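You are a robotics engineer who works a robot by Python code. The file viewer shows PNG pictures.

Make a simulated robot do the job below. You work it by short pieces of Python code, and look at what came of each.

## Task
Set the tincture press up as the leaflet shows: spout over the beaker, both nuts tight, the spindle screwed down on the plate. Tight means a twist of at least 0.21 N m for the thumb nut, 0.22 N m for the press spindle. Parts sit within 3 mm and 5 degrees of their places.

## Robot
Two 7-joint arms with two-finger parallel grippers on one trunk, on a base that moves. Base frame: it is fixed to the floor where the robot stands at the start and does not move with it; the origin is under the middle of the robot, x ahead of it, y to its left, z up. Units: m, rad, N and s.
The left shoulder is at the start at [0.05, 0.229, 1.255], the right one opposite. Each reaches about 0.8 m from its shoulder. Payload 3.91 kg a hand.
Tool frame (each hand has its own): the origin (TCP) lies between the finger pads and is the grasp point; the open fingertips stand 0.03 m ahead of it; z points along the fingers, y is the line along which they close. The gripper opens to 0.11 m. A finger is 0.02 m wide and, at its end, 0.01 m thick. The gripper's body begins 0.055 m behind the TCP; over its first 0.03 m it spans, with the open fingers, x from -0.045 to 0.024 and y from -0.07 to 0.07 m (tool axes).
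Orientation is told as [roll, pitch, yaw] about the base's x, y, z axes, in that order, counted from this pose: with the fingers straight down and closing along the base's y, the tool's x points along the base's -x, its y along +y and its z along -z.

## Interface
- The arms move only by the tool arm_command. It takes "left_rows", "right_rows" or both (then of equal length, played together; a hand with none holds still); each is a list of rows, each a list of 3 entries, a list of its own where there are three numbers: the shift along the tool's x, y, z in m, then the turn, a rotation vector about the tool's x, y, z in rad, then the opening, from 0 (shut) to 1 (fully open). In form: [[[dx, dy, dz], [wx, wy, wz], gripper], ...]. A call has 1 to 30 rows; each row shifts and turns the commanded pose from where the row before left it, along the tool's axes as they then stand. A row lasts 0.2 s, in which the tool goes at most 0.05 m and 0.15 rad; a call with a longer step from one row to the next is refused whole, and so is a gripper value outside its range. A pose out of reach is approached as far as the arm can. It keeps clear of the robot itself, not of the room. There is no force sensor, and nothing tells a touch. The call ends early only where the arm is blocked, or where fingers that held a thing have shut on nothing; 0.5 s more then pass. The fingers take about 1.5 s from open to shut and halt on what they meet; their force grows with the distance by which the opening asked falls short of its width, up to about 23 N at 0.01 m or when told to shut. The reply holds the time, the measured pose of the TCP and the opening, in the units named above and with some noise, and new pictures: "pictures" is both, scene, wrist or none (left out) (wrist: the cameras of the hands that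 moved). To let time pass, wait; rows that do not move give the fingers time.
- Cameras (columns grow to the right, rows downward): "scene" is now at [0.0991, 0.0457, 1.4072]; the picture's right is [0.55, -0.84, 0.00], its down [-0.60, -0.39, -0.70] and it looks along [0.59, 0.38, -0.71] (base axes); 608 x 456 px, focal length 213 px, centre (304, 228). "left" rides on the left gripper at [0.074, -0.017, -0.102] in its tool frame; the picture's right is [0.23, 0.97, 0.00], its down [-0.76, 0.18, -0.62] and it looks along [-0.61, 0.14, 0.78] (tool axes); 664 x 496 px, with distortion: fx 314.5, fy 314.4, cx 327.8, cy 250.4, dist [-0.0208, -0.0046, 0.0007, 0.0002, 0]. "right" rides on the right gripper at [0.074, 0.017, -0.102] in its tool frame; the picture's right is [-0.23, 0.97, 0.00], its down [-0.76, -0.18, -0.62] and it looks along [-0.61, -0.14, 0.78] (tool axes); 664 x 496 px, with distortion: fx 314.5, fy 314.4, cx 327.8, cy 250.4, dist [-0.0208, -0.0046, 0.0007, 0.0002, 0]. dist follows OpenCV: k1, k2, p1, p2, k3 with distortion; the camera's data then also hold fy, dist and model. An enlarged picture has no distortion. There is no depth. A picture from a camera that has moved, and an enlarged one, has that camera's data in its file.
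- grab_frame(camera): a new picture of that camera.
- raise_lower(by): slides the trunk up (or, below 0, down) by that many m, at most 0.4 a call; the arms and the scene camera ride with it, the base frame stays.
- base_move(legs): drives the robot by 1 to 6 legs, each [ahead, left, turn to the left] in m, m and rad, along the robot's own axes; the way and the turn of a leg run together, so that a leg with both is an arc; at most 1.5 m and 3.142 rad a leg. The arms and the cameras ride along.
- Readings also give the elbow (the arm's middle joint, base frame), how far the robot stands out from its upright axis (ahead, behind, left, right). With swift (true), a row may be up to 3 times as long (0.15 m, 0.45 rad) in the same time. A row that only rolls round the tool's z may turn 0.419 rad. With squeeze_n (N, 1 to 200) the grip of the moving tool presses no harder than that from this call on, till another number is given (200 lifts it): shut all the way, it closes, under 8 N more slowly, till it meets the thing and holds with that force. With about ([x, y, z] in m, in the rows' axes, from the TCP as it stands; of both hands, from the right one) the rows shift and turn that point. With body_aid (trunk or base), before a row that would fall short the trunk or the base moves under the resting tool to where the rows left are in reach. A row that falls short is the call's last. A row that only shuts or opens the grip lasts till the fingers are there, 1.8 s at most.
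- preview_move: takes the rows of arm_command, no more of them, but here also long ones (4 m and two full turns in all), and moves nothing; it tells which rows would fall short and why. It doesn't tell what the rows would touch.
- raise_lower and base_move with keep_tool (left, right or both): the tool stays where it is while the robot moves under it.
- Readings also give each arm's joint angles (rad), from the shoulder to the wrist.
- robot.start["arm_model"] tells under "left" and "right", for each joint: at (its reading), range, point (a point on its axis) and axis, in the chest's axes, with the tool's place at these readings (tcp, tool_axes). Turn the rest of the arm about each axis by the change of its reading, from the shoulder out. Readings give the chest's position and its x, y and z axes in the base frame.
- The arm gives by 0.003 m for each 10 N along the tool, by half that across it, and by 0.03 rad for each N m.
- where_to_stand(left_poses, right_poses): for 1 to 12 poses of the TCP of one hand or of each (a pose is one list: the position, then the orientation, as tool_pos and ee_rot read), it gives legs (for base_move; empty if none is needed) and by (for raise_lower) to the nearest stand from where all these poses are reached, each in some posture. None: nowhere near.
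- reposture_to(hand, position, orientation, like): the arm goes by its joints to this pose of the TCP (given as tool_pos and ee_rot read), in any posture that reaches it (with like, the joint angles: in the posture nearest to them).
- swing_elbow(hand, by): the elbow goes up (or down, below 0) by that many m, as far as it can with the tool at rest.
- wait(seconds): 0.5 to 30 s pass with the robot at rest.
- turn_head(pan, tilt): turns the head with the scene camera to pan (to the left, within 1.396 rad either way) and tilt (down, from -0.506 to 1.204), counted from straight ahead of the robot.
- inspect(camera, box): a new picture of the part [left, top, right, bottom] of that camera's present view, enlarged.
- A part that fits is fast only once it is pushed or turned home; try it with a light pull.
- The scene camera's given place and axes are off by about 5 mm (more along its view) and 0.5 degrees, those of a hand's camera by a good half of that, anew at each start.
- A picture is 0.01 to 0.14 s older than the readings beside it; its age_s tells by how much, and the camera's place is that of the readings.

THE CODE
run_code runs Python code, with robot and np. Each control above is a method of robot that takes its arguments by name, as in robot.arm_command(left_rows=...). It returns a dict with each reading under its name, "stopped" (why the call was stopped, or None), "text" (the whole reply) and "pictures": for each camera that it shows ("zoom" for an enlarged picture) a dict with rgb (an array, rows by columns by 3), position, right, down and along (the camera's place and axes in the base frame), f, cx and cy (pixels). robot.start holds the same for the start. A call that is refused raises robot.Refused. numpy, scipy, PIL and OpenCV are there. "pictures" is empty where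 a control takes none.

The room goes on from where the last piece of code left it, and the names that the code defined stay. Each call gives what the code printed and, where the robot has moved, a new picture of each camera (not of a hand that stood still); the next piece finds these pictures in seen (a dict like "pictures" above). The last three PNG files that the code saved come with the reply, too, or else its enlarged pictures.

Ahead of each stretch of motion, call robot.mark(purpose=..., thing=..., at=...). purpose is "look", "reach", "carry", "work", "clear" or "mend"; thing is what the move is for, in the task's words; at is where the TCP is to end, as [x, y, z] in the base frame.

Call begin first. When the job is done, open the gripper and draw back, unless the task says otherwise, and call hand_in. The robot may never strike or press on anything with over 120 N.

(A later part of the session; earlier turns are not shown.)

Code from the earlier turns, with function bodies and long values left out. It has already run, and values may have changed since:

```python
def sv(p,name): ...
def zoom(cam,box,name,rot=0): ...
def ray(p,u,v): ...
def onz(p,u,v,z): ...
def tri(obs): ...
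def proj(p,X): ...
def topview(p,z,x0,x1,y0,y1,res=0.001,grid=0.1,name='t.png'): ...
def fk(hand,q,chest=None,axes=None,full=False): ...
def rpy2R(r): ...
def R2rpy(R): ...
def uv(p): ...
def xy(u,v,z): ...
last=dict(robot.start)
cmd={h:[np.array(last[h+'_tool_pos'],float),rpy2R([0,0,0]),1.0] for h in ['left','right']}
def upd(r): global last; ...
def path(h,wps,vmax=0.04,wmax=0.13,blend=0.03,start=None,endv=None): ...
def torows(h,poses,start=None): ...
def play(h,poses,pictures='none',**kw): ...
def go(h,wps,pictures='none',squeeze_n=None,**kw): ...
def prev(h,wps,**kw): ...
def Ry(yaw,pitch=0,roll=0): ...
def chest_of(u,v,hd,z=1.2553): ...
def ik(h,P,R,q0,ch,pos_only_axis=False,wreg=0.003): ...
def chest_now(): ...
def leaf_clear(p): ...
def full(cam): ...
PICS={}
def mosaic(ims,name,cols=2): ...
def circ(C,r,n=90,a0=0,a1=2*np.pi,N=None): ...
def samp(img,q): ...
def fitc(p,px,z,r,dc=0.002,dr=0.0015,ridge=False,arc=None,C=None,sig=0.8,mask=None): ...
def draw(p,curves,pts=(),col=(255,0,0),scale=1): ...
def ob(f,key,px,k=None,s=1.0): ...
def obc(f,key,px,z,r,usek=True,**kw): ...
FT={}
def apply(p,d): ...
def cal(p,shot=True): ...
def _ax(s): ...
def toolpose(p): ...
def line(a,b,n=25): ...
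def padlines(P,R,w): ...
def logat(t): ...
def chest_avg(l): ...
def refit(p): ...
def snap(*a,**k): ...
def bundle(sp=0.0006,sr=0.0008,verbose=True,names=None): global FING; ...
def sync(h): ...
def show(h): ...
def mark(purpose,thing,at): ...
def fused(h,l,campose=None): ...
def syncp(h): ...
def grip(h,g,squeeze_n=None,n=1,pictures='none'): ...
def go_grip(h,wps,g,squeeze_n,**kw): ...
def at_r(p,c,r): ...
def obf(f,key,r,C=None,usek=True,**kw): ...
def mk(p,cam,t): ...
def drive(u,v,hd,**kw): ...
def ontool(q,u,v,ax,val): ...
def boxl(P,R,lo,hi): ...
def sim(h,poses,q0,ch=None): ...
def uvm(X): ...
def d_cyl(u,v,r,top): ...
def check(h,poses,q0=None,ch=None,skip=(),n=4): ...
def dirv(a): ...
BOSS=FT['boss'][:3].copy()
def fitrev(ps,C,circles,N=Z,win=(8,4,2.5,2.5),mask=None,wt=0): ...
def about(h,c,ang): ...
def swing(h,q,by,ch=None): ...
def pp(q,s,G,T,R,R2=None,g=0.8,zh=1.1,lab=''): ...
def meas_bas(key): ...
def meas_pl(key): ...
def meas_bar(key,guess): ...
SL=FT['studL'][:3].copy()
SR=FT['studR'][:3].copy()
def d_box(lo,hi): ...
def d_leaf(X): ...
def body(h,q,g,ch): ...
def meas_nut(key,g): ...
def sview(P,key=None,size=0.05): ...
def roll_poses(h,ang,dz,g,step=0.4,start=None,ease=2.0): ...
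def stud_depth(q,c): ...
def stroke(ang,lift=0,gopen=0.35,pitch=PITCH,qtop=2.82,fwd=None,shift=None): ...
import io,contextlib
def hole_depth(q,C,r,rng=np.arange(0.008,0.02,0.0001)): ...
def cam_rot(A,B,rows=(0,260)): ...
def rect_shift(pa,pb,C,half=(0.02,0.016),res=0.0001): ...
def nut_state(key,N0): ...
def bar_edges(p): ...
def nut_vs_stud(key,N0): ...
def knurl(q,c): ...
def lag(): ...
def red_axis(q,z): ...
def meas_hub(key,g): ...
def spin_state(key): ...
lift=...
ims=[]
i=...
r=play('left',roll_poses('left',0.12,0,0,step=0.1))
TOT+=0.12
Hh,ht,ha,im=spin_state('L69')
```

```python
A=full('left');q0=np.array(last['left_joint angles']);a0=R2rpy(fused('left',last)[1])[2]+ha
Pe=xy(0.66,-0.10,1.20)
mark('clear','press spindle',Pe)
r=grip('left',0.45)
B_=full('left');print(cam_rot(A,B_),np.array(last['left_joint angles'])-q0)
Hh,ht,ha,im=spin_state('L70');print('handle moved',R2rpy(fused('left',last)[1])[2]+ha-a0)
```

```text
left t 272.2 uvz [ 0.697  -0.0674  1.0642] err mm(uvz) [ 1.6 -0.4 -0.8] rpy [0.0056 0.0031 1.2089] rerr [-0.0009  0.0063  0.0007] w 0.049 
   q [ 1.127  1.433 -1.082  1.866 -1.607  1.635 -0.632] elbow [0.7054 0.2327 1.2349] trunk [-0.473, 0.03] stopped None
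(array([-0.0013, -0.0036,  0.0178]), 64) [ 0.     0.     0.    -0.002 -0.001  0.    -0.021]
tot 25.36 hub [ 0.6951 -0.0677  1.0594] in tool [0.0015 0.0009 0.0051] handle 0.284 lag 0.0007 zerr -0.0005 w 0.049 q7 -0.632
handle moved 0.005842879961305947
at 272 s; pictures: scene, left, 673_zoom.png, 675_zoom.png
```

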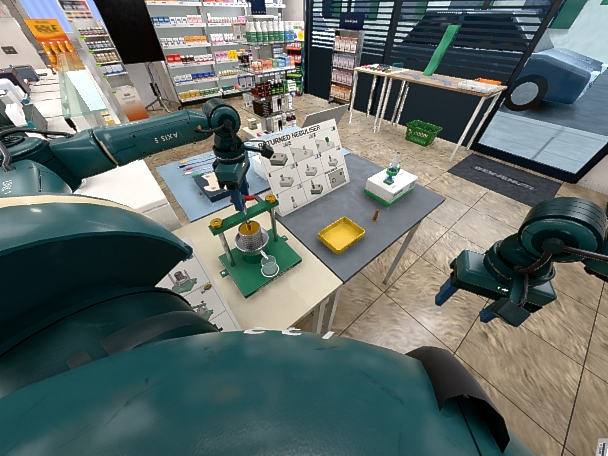

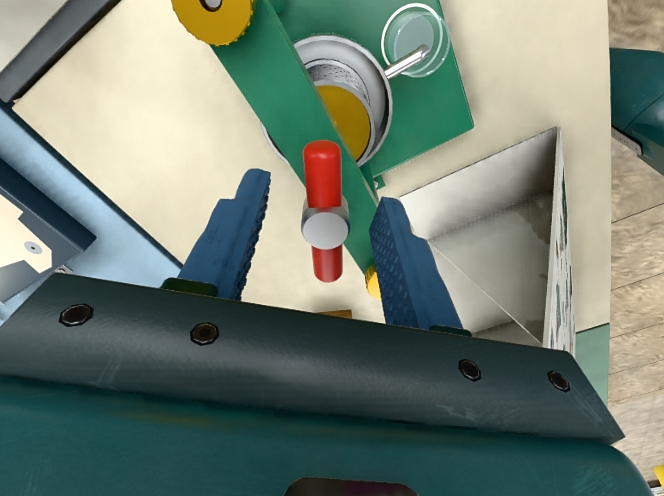

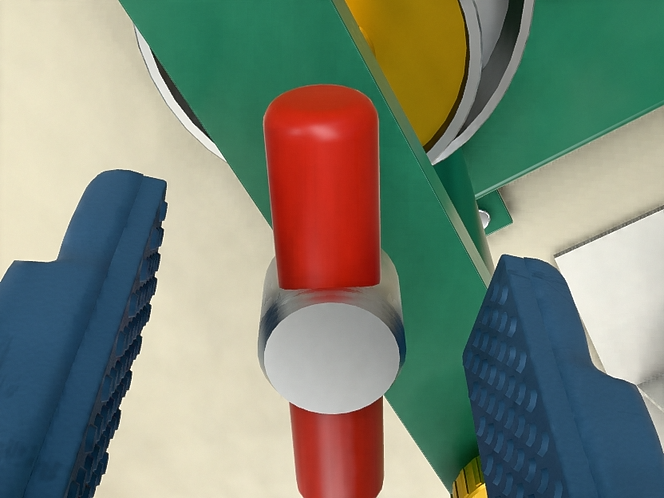

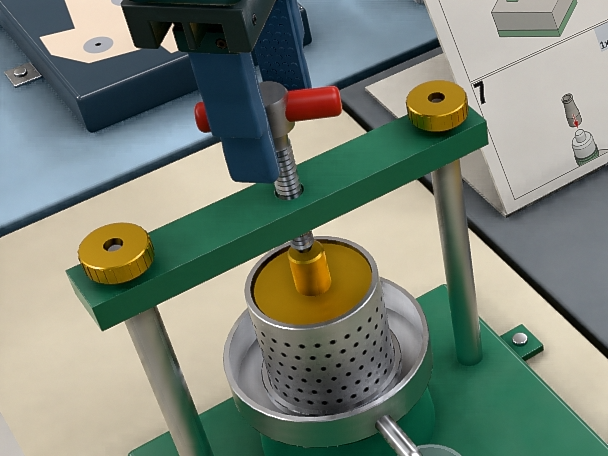

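```python
T=cmd['left'][0];Pe=xy(0.60,-0.14,1.18)
ps=path('left',[(T+[0,0,0.075],None,0.8),(Pe,None,1.0)],blend=0.04);check('left',ps)
t=robot.preview_move(left_rows=torows('left',ps))['text'];print(t)
if t.startswith('every'):
    mark('clear','press spindle',Pe)
    r=play('left',ps)
    a=snap('left',xy(0.625,-0.069,0.86),0.1,None,'L71a');b=snap('left',xy(0.695,-0.068,0.93),0.12,None,'L71b');n1=snap('left',SR,0.04,None,'L71c');n2=snap('left',SL,0.04,None,'L71d');s=snap('scene',xy(0.67,-0.068,0.93),0.3,None,'S71')
    qa,qb=cal(a),cal(b)
    cr=fitc(qa,None,0,0.0281,C=FT['ring'][:3],dc=0.002,dr=0.0004);dsh=cr['C']-FT['ring'][:3];print('shot',uv(dsh))
    ck=fitc(qa,None,0,0.023,C=FT['bk2'][:3]+dsh,dc=0.002,dr=0.0003);print('beaker-ring',uv(ck['C']-cr['C']))
    cp=fitc(qb,None,0,0.0548,C=np.r_[BOSS[:2],0.891]+dsh,dc=0.002,dr=0.0005,arc=[(120,300)]);print('pan-boss',uv(cp['C']-BOSS-dsh),cp['r'],cp['rms'])
    cq=fitc(qb,None,0,0.0308,C=np.r_[BOSS[:2],0.940]+dsh,dc=0.002,dr=0.0003,arc=[(110,290)]);print('basket-boss',uv(cq['C']-BOSS-dsh),cq['r'],cq['rms'])
    for n_,S_ in ((n1,SR),(n2,SL)):
        q=cal(n_);c=fitc(q,None,0,0.00435,C=S_+dsh+[0,0,0.003],dc=0.0015,dr=0.0002);print(uv(c['C']-dsh),stud_depth(q,c))
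    Cc=cp['C']-[0,0,0.0125];sps=[line(Cc+0.055*dirv(np.radians(x)),Cc+0.088*dirv(np.radians(x)),12) for x in (180.7,)]
    mosaic([draw(qa,sps),b,n1,n2],'a.png');sv(s,'b.png')
```

```text
rows 7 clear: [(('fing', 'bar'), np.float64(0.05), 0), (('fing', 'nutL'), np.float64(0.054), 0), (('fing', 'nutR'), np.float64(0.055), 0), (('fing', 'postL'), np.float64(0.062), 0)]
  qend [ 1.44  1.05 -1.02  1.82 -1.52  2.01 -0.28] elbow [0.7007 0.1124 1.2414] err 0.0007 q7 range [-0.62 -0.28]
every row is in reach
left t 274.1 uvz [ 0.6015 -0.1404  1.1815] err mm(uvz) [ 1.5 -0.4  1.5] rpy [ 0.0027 -0.0021  1.209 ] rerr [0.0029 0.0018 0.0008] w 0.1076 
   q [ 1.595  1.079 -1.216  1.81  -1.463  1.936 -0.295] elbow [0.7011 0.1195 1.2613] trunk [-0.473, 0.03] stopped None
shot [0.0005 0.0004 0.    ]
beaker-ring [ 0.0014 -0.0003  0.0436]
pan-boss [0.0004 0.0012 0.0252] 0.05508878292714786 0.30854173691458153
basket-boss [-0.0003  0.0014  0.0742] 0.031025522221553144 0.15953447765720885
[ 0.6969 -0.153   1.0156] (np.float64(0.0028499999999999914), np.float64(-0.002), 244, -39)
[0.6947 0.0181 1.0157] (np.float64(0.002899999999999991), np.float64(-0.001500000000000001), 59, -114)
at 274 s; pictures: scene, left, a.png, b.png
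```

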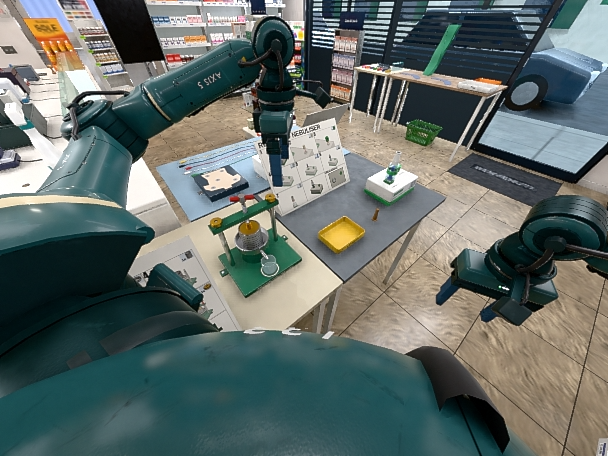

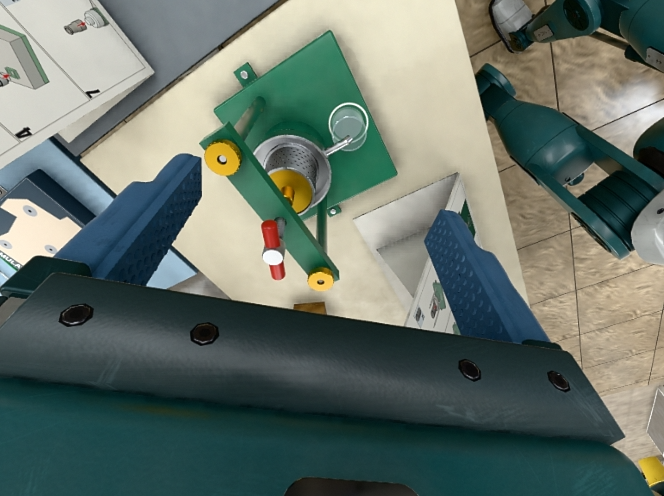

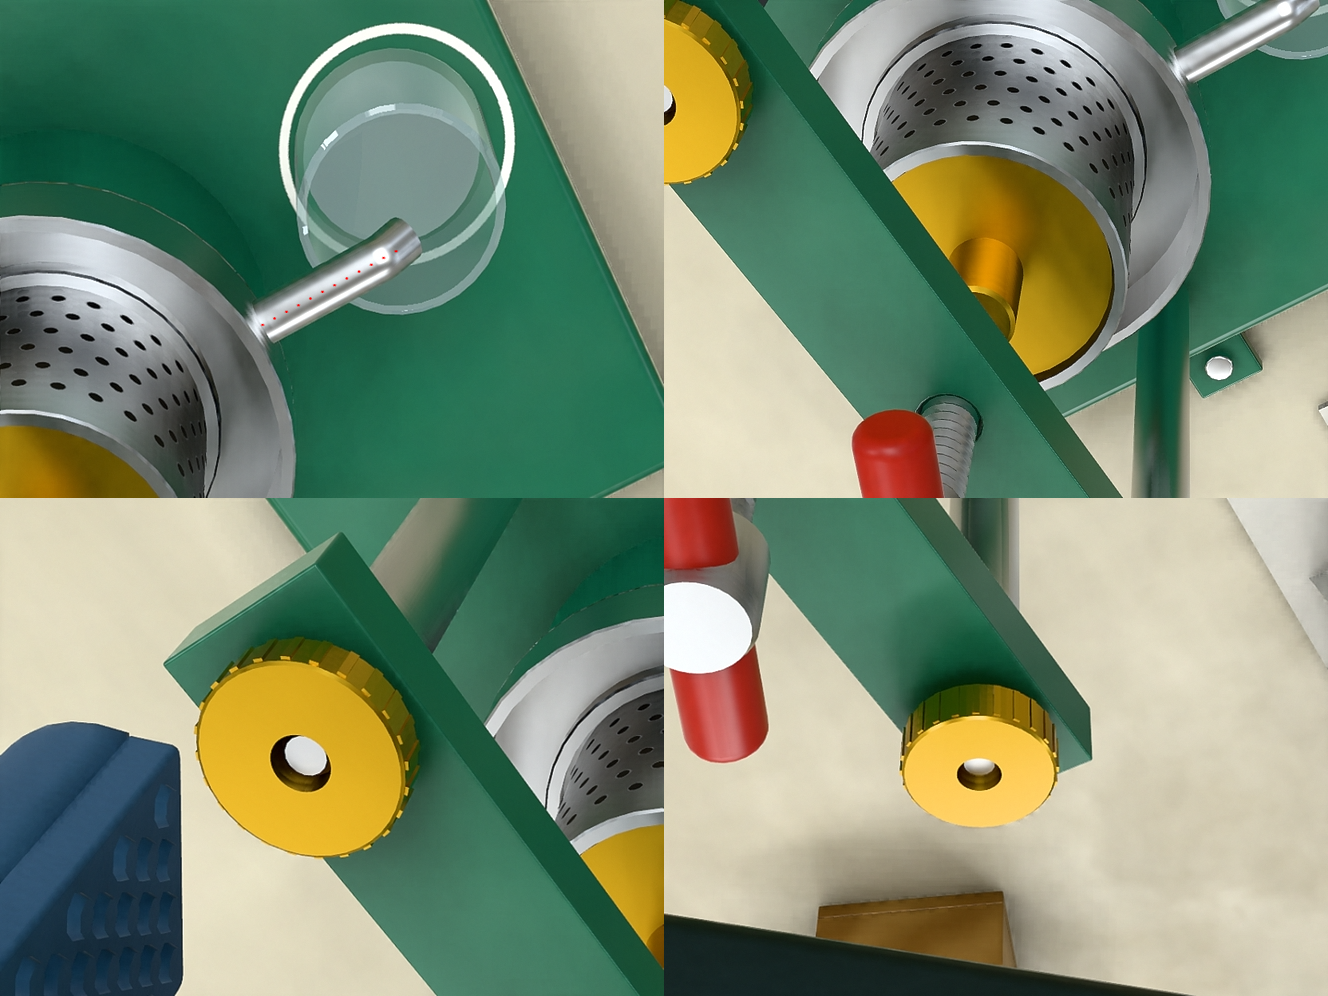

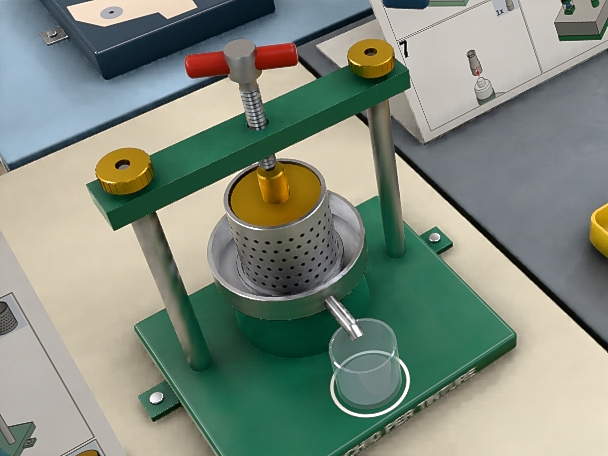

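Request:
hand_in()

```text
Handed in.
```

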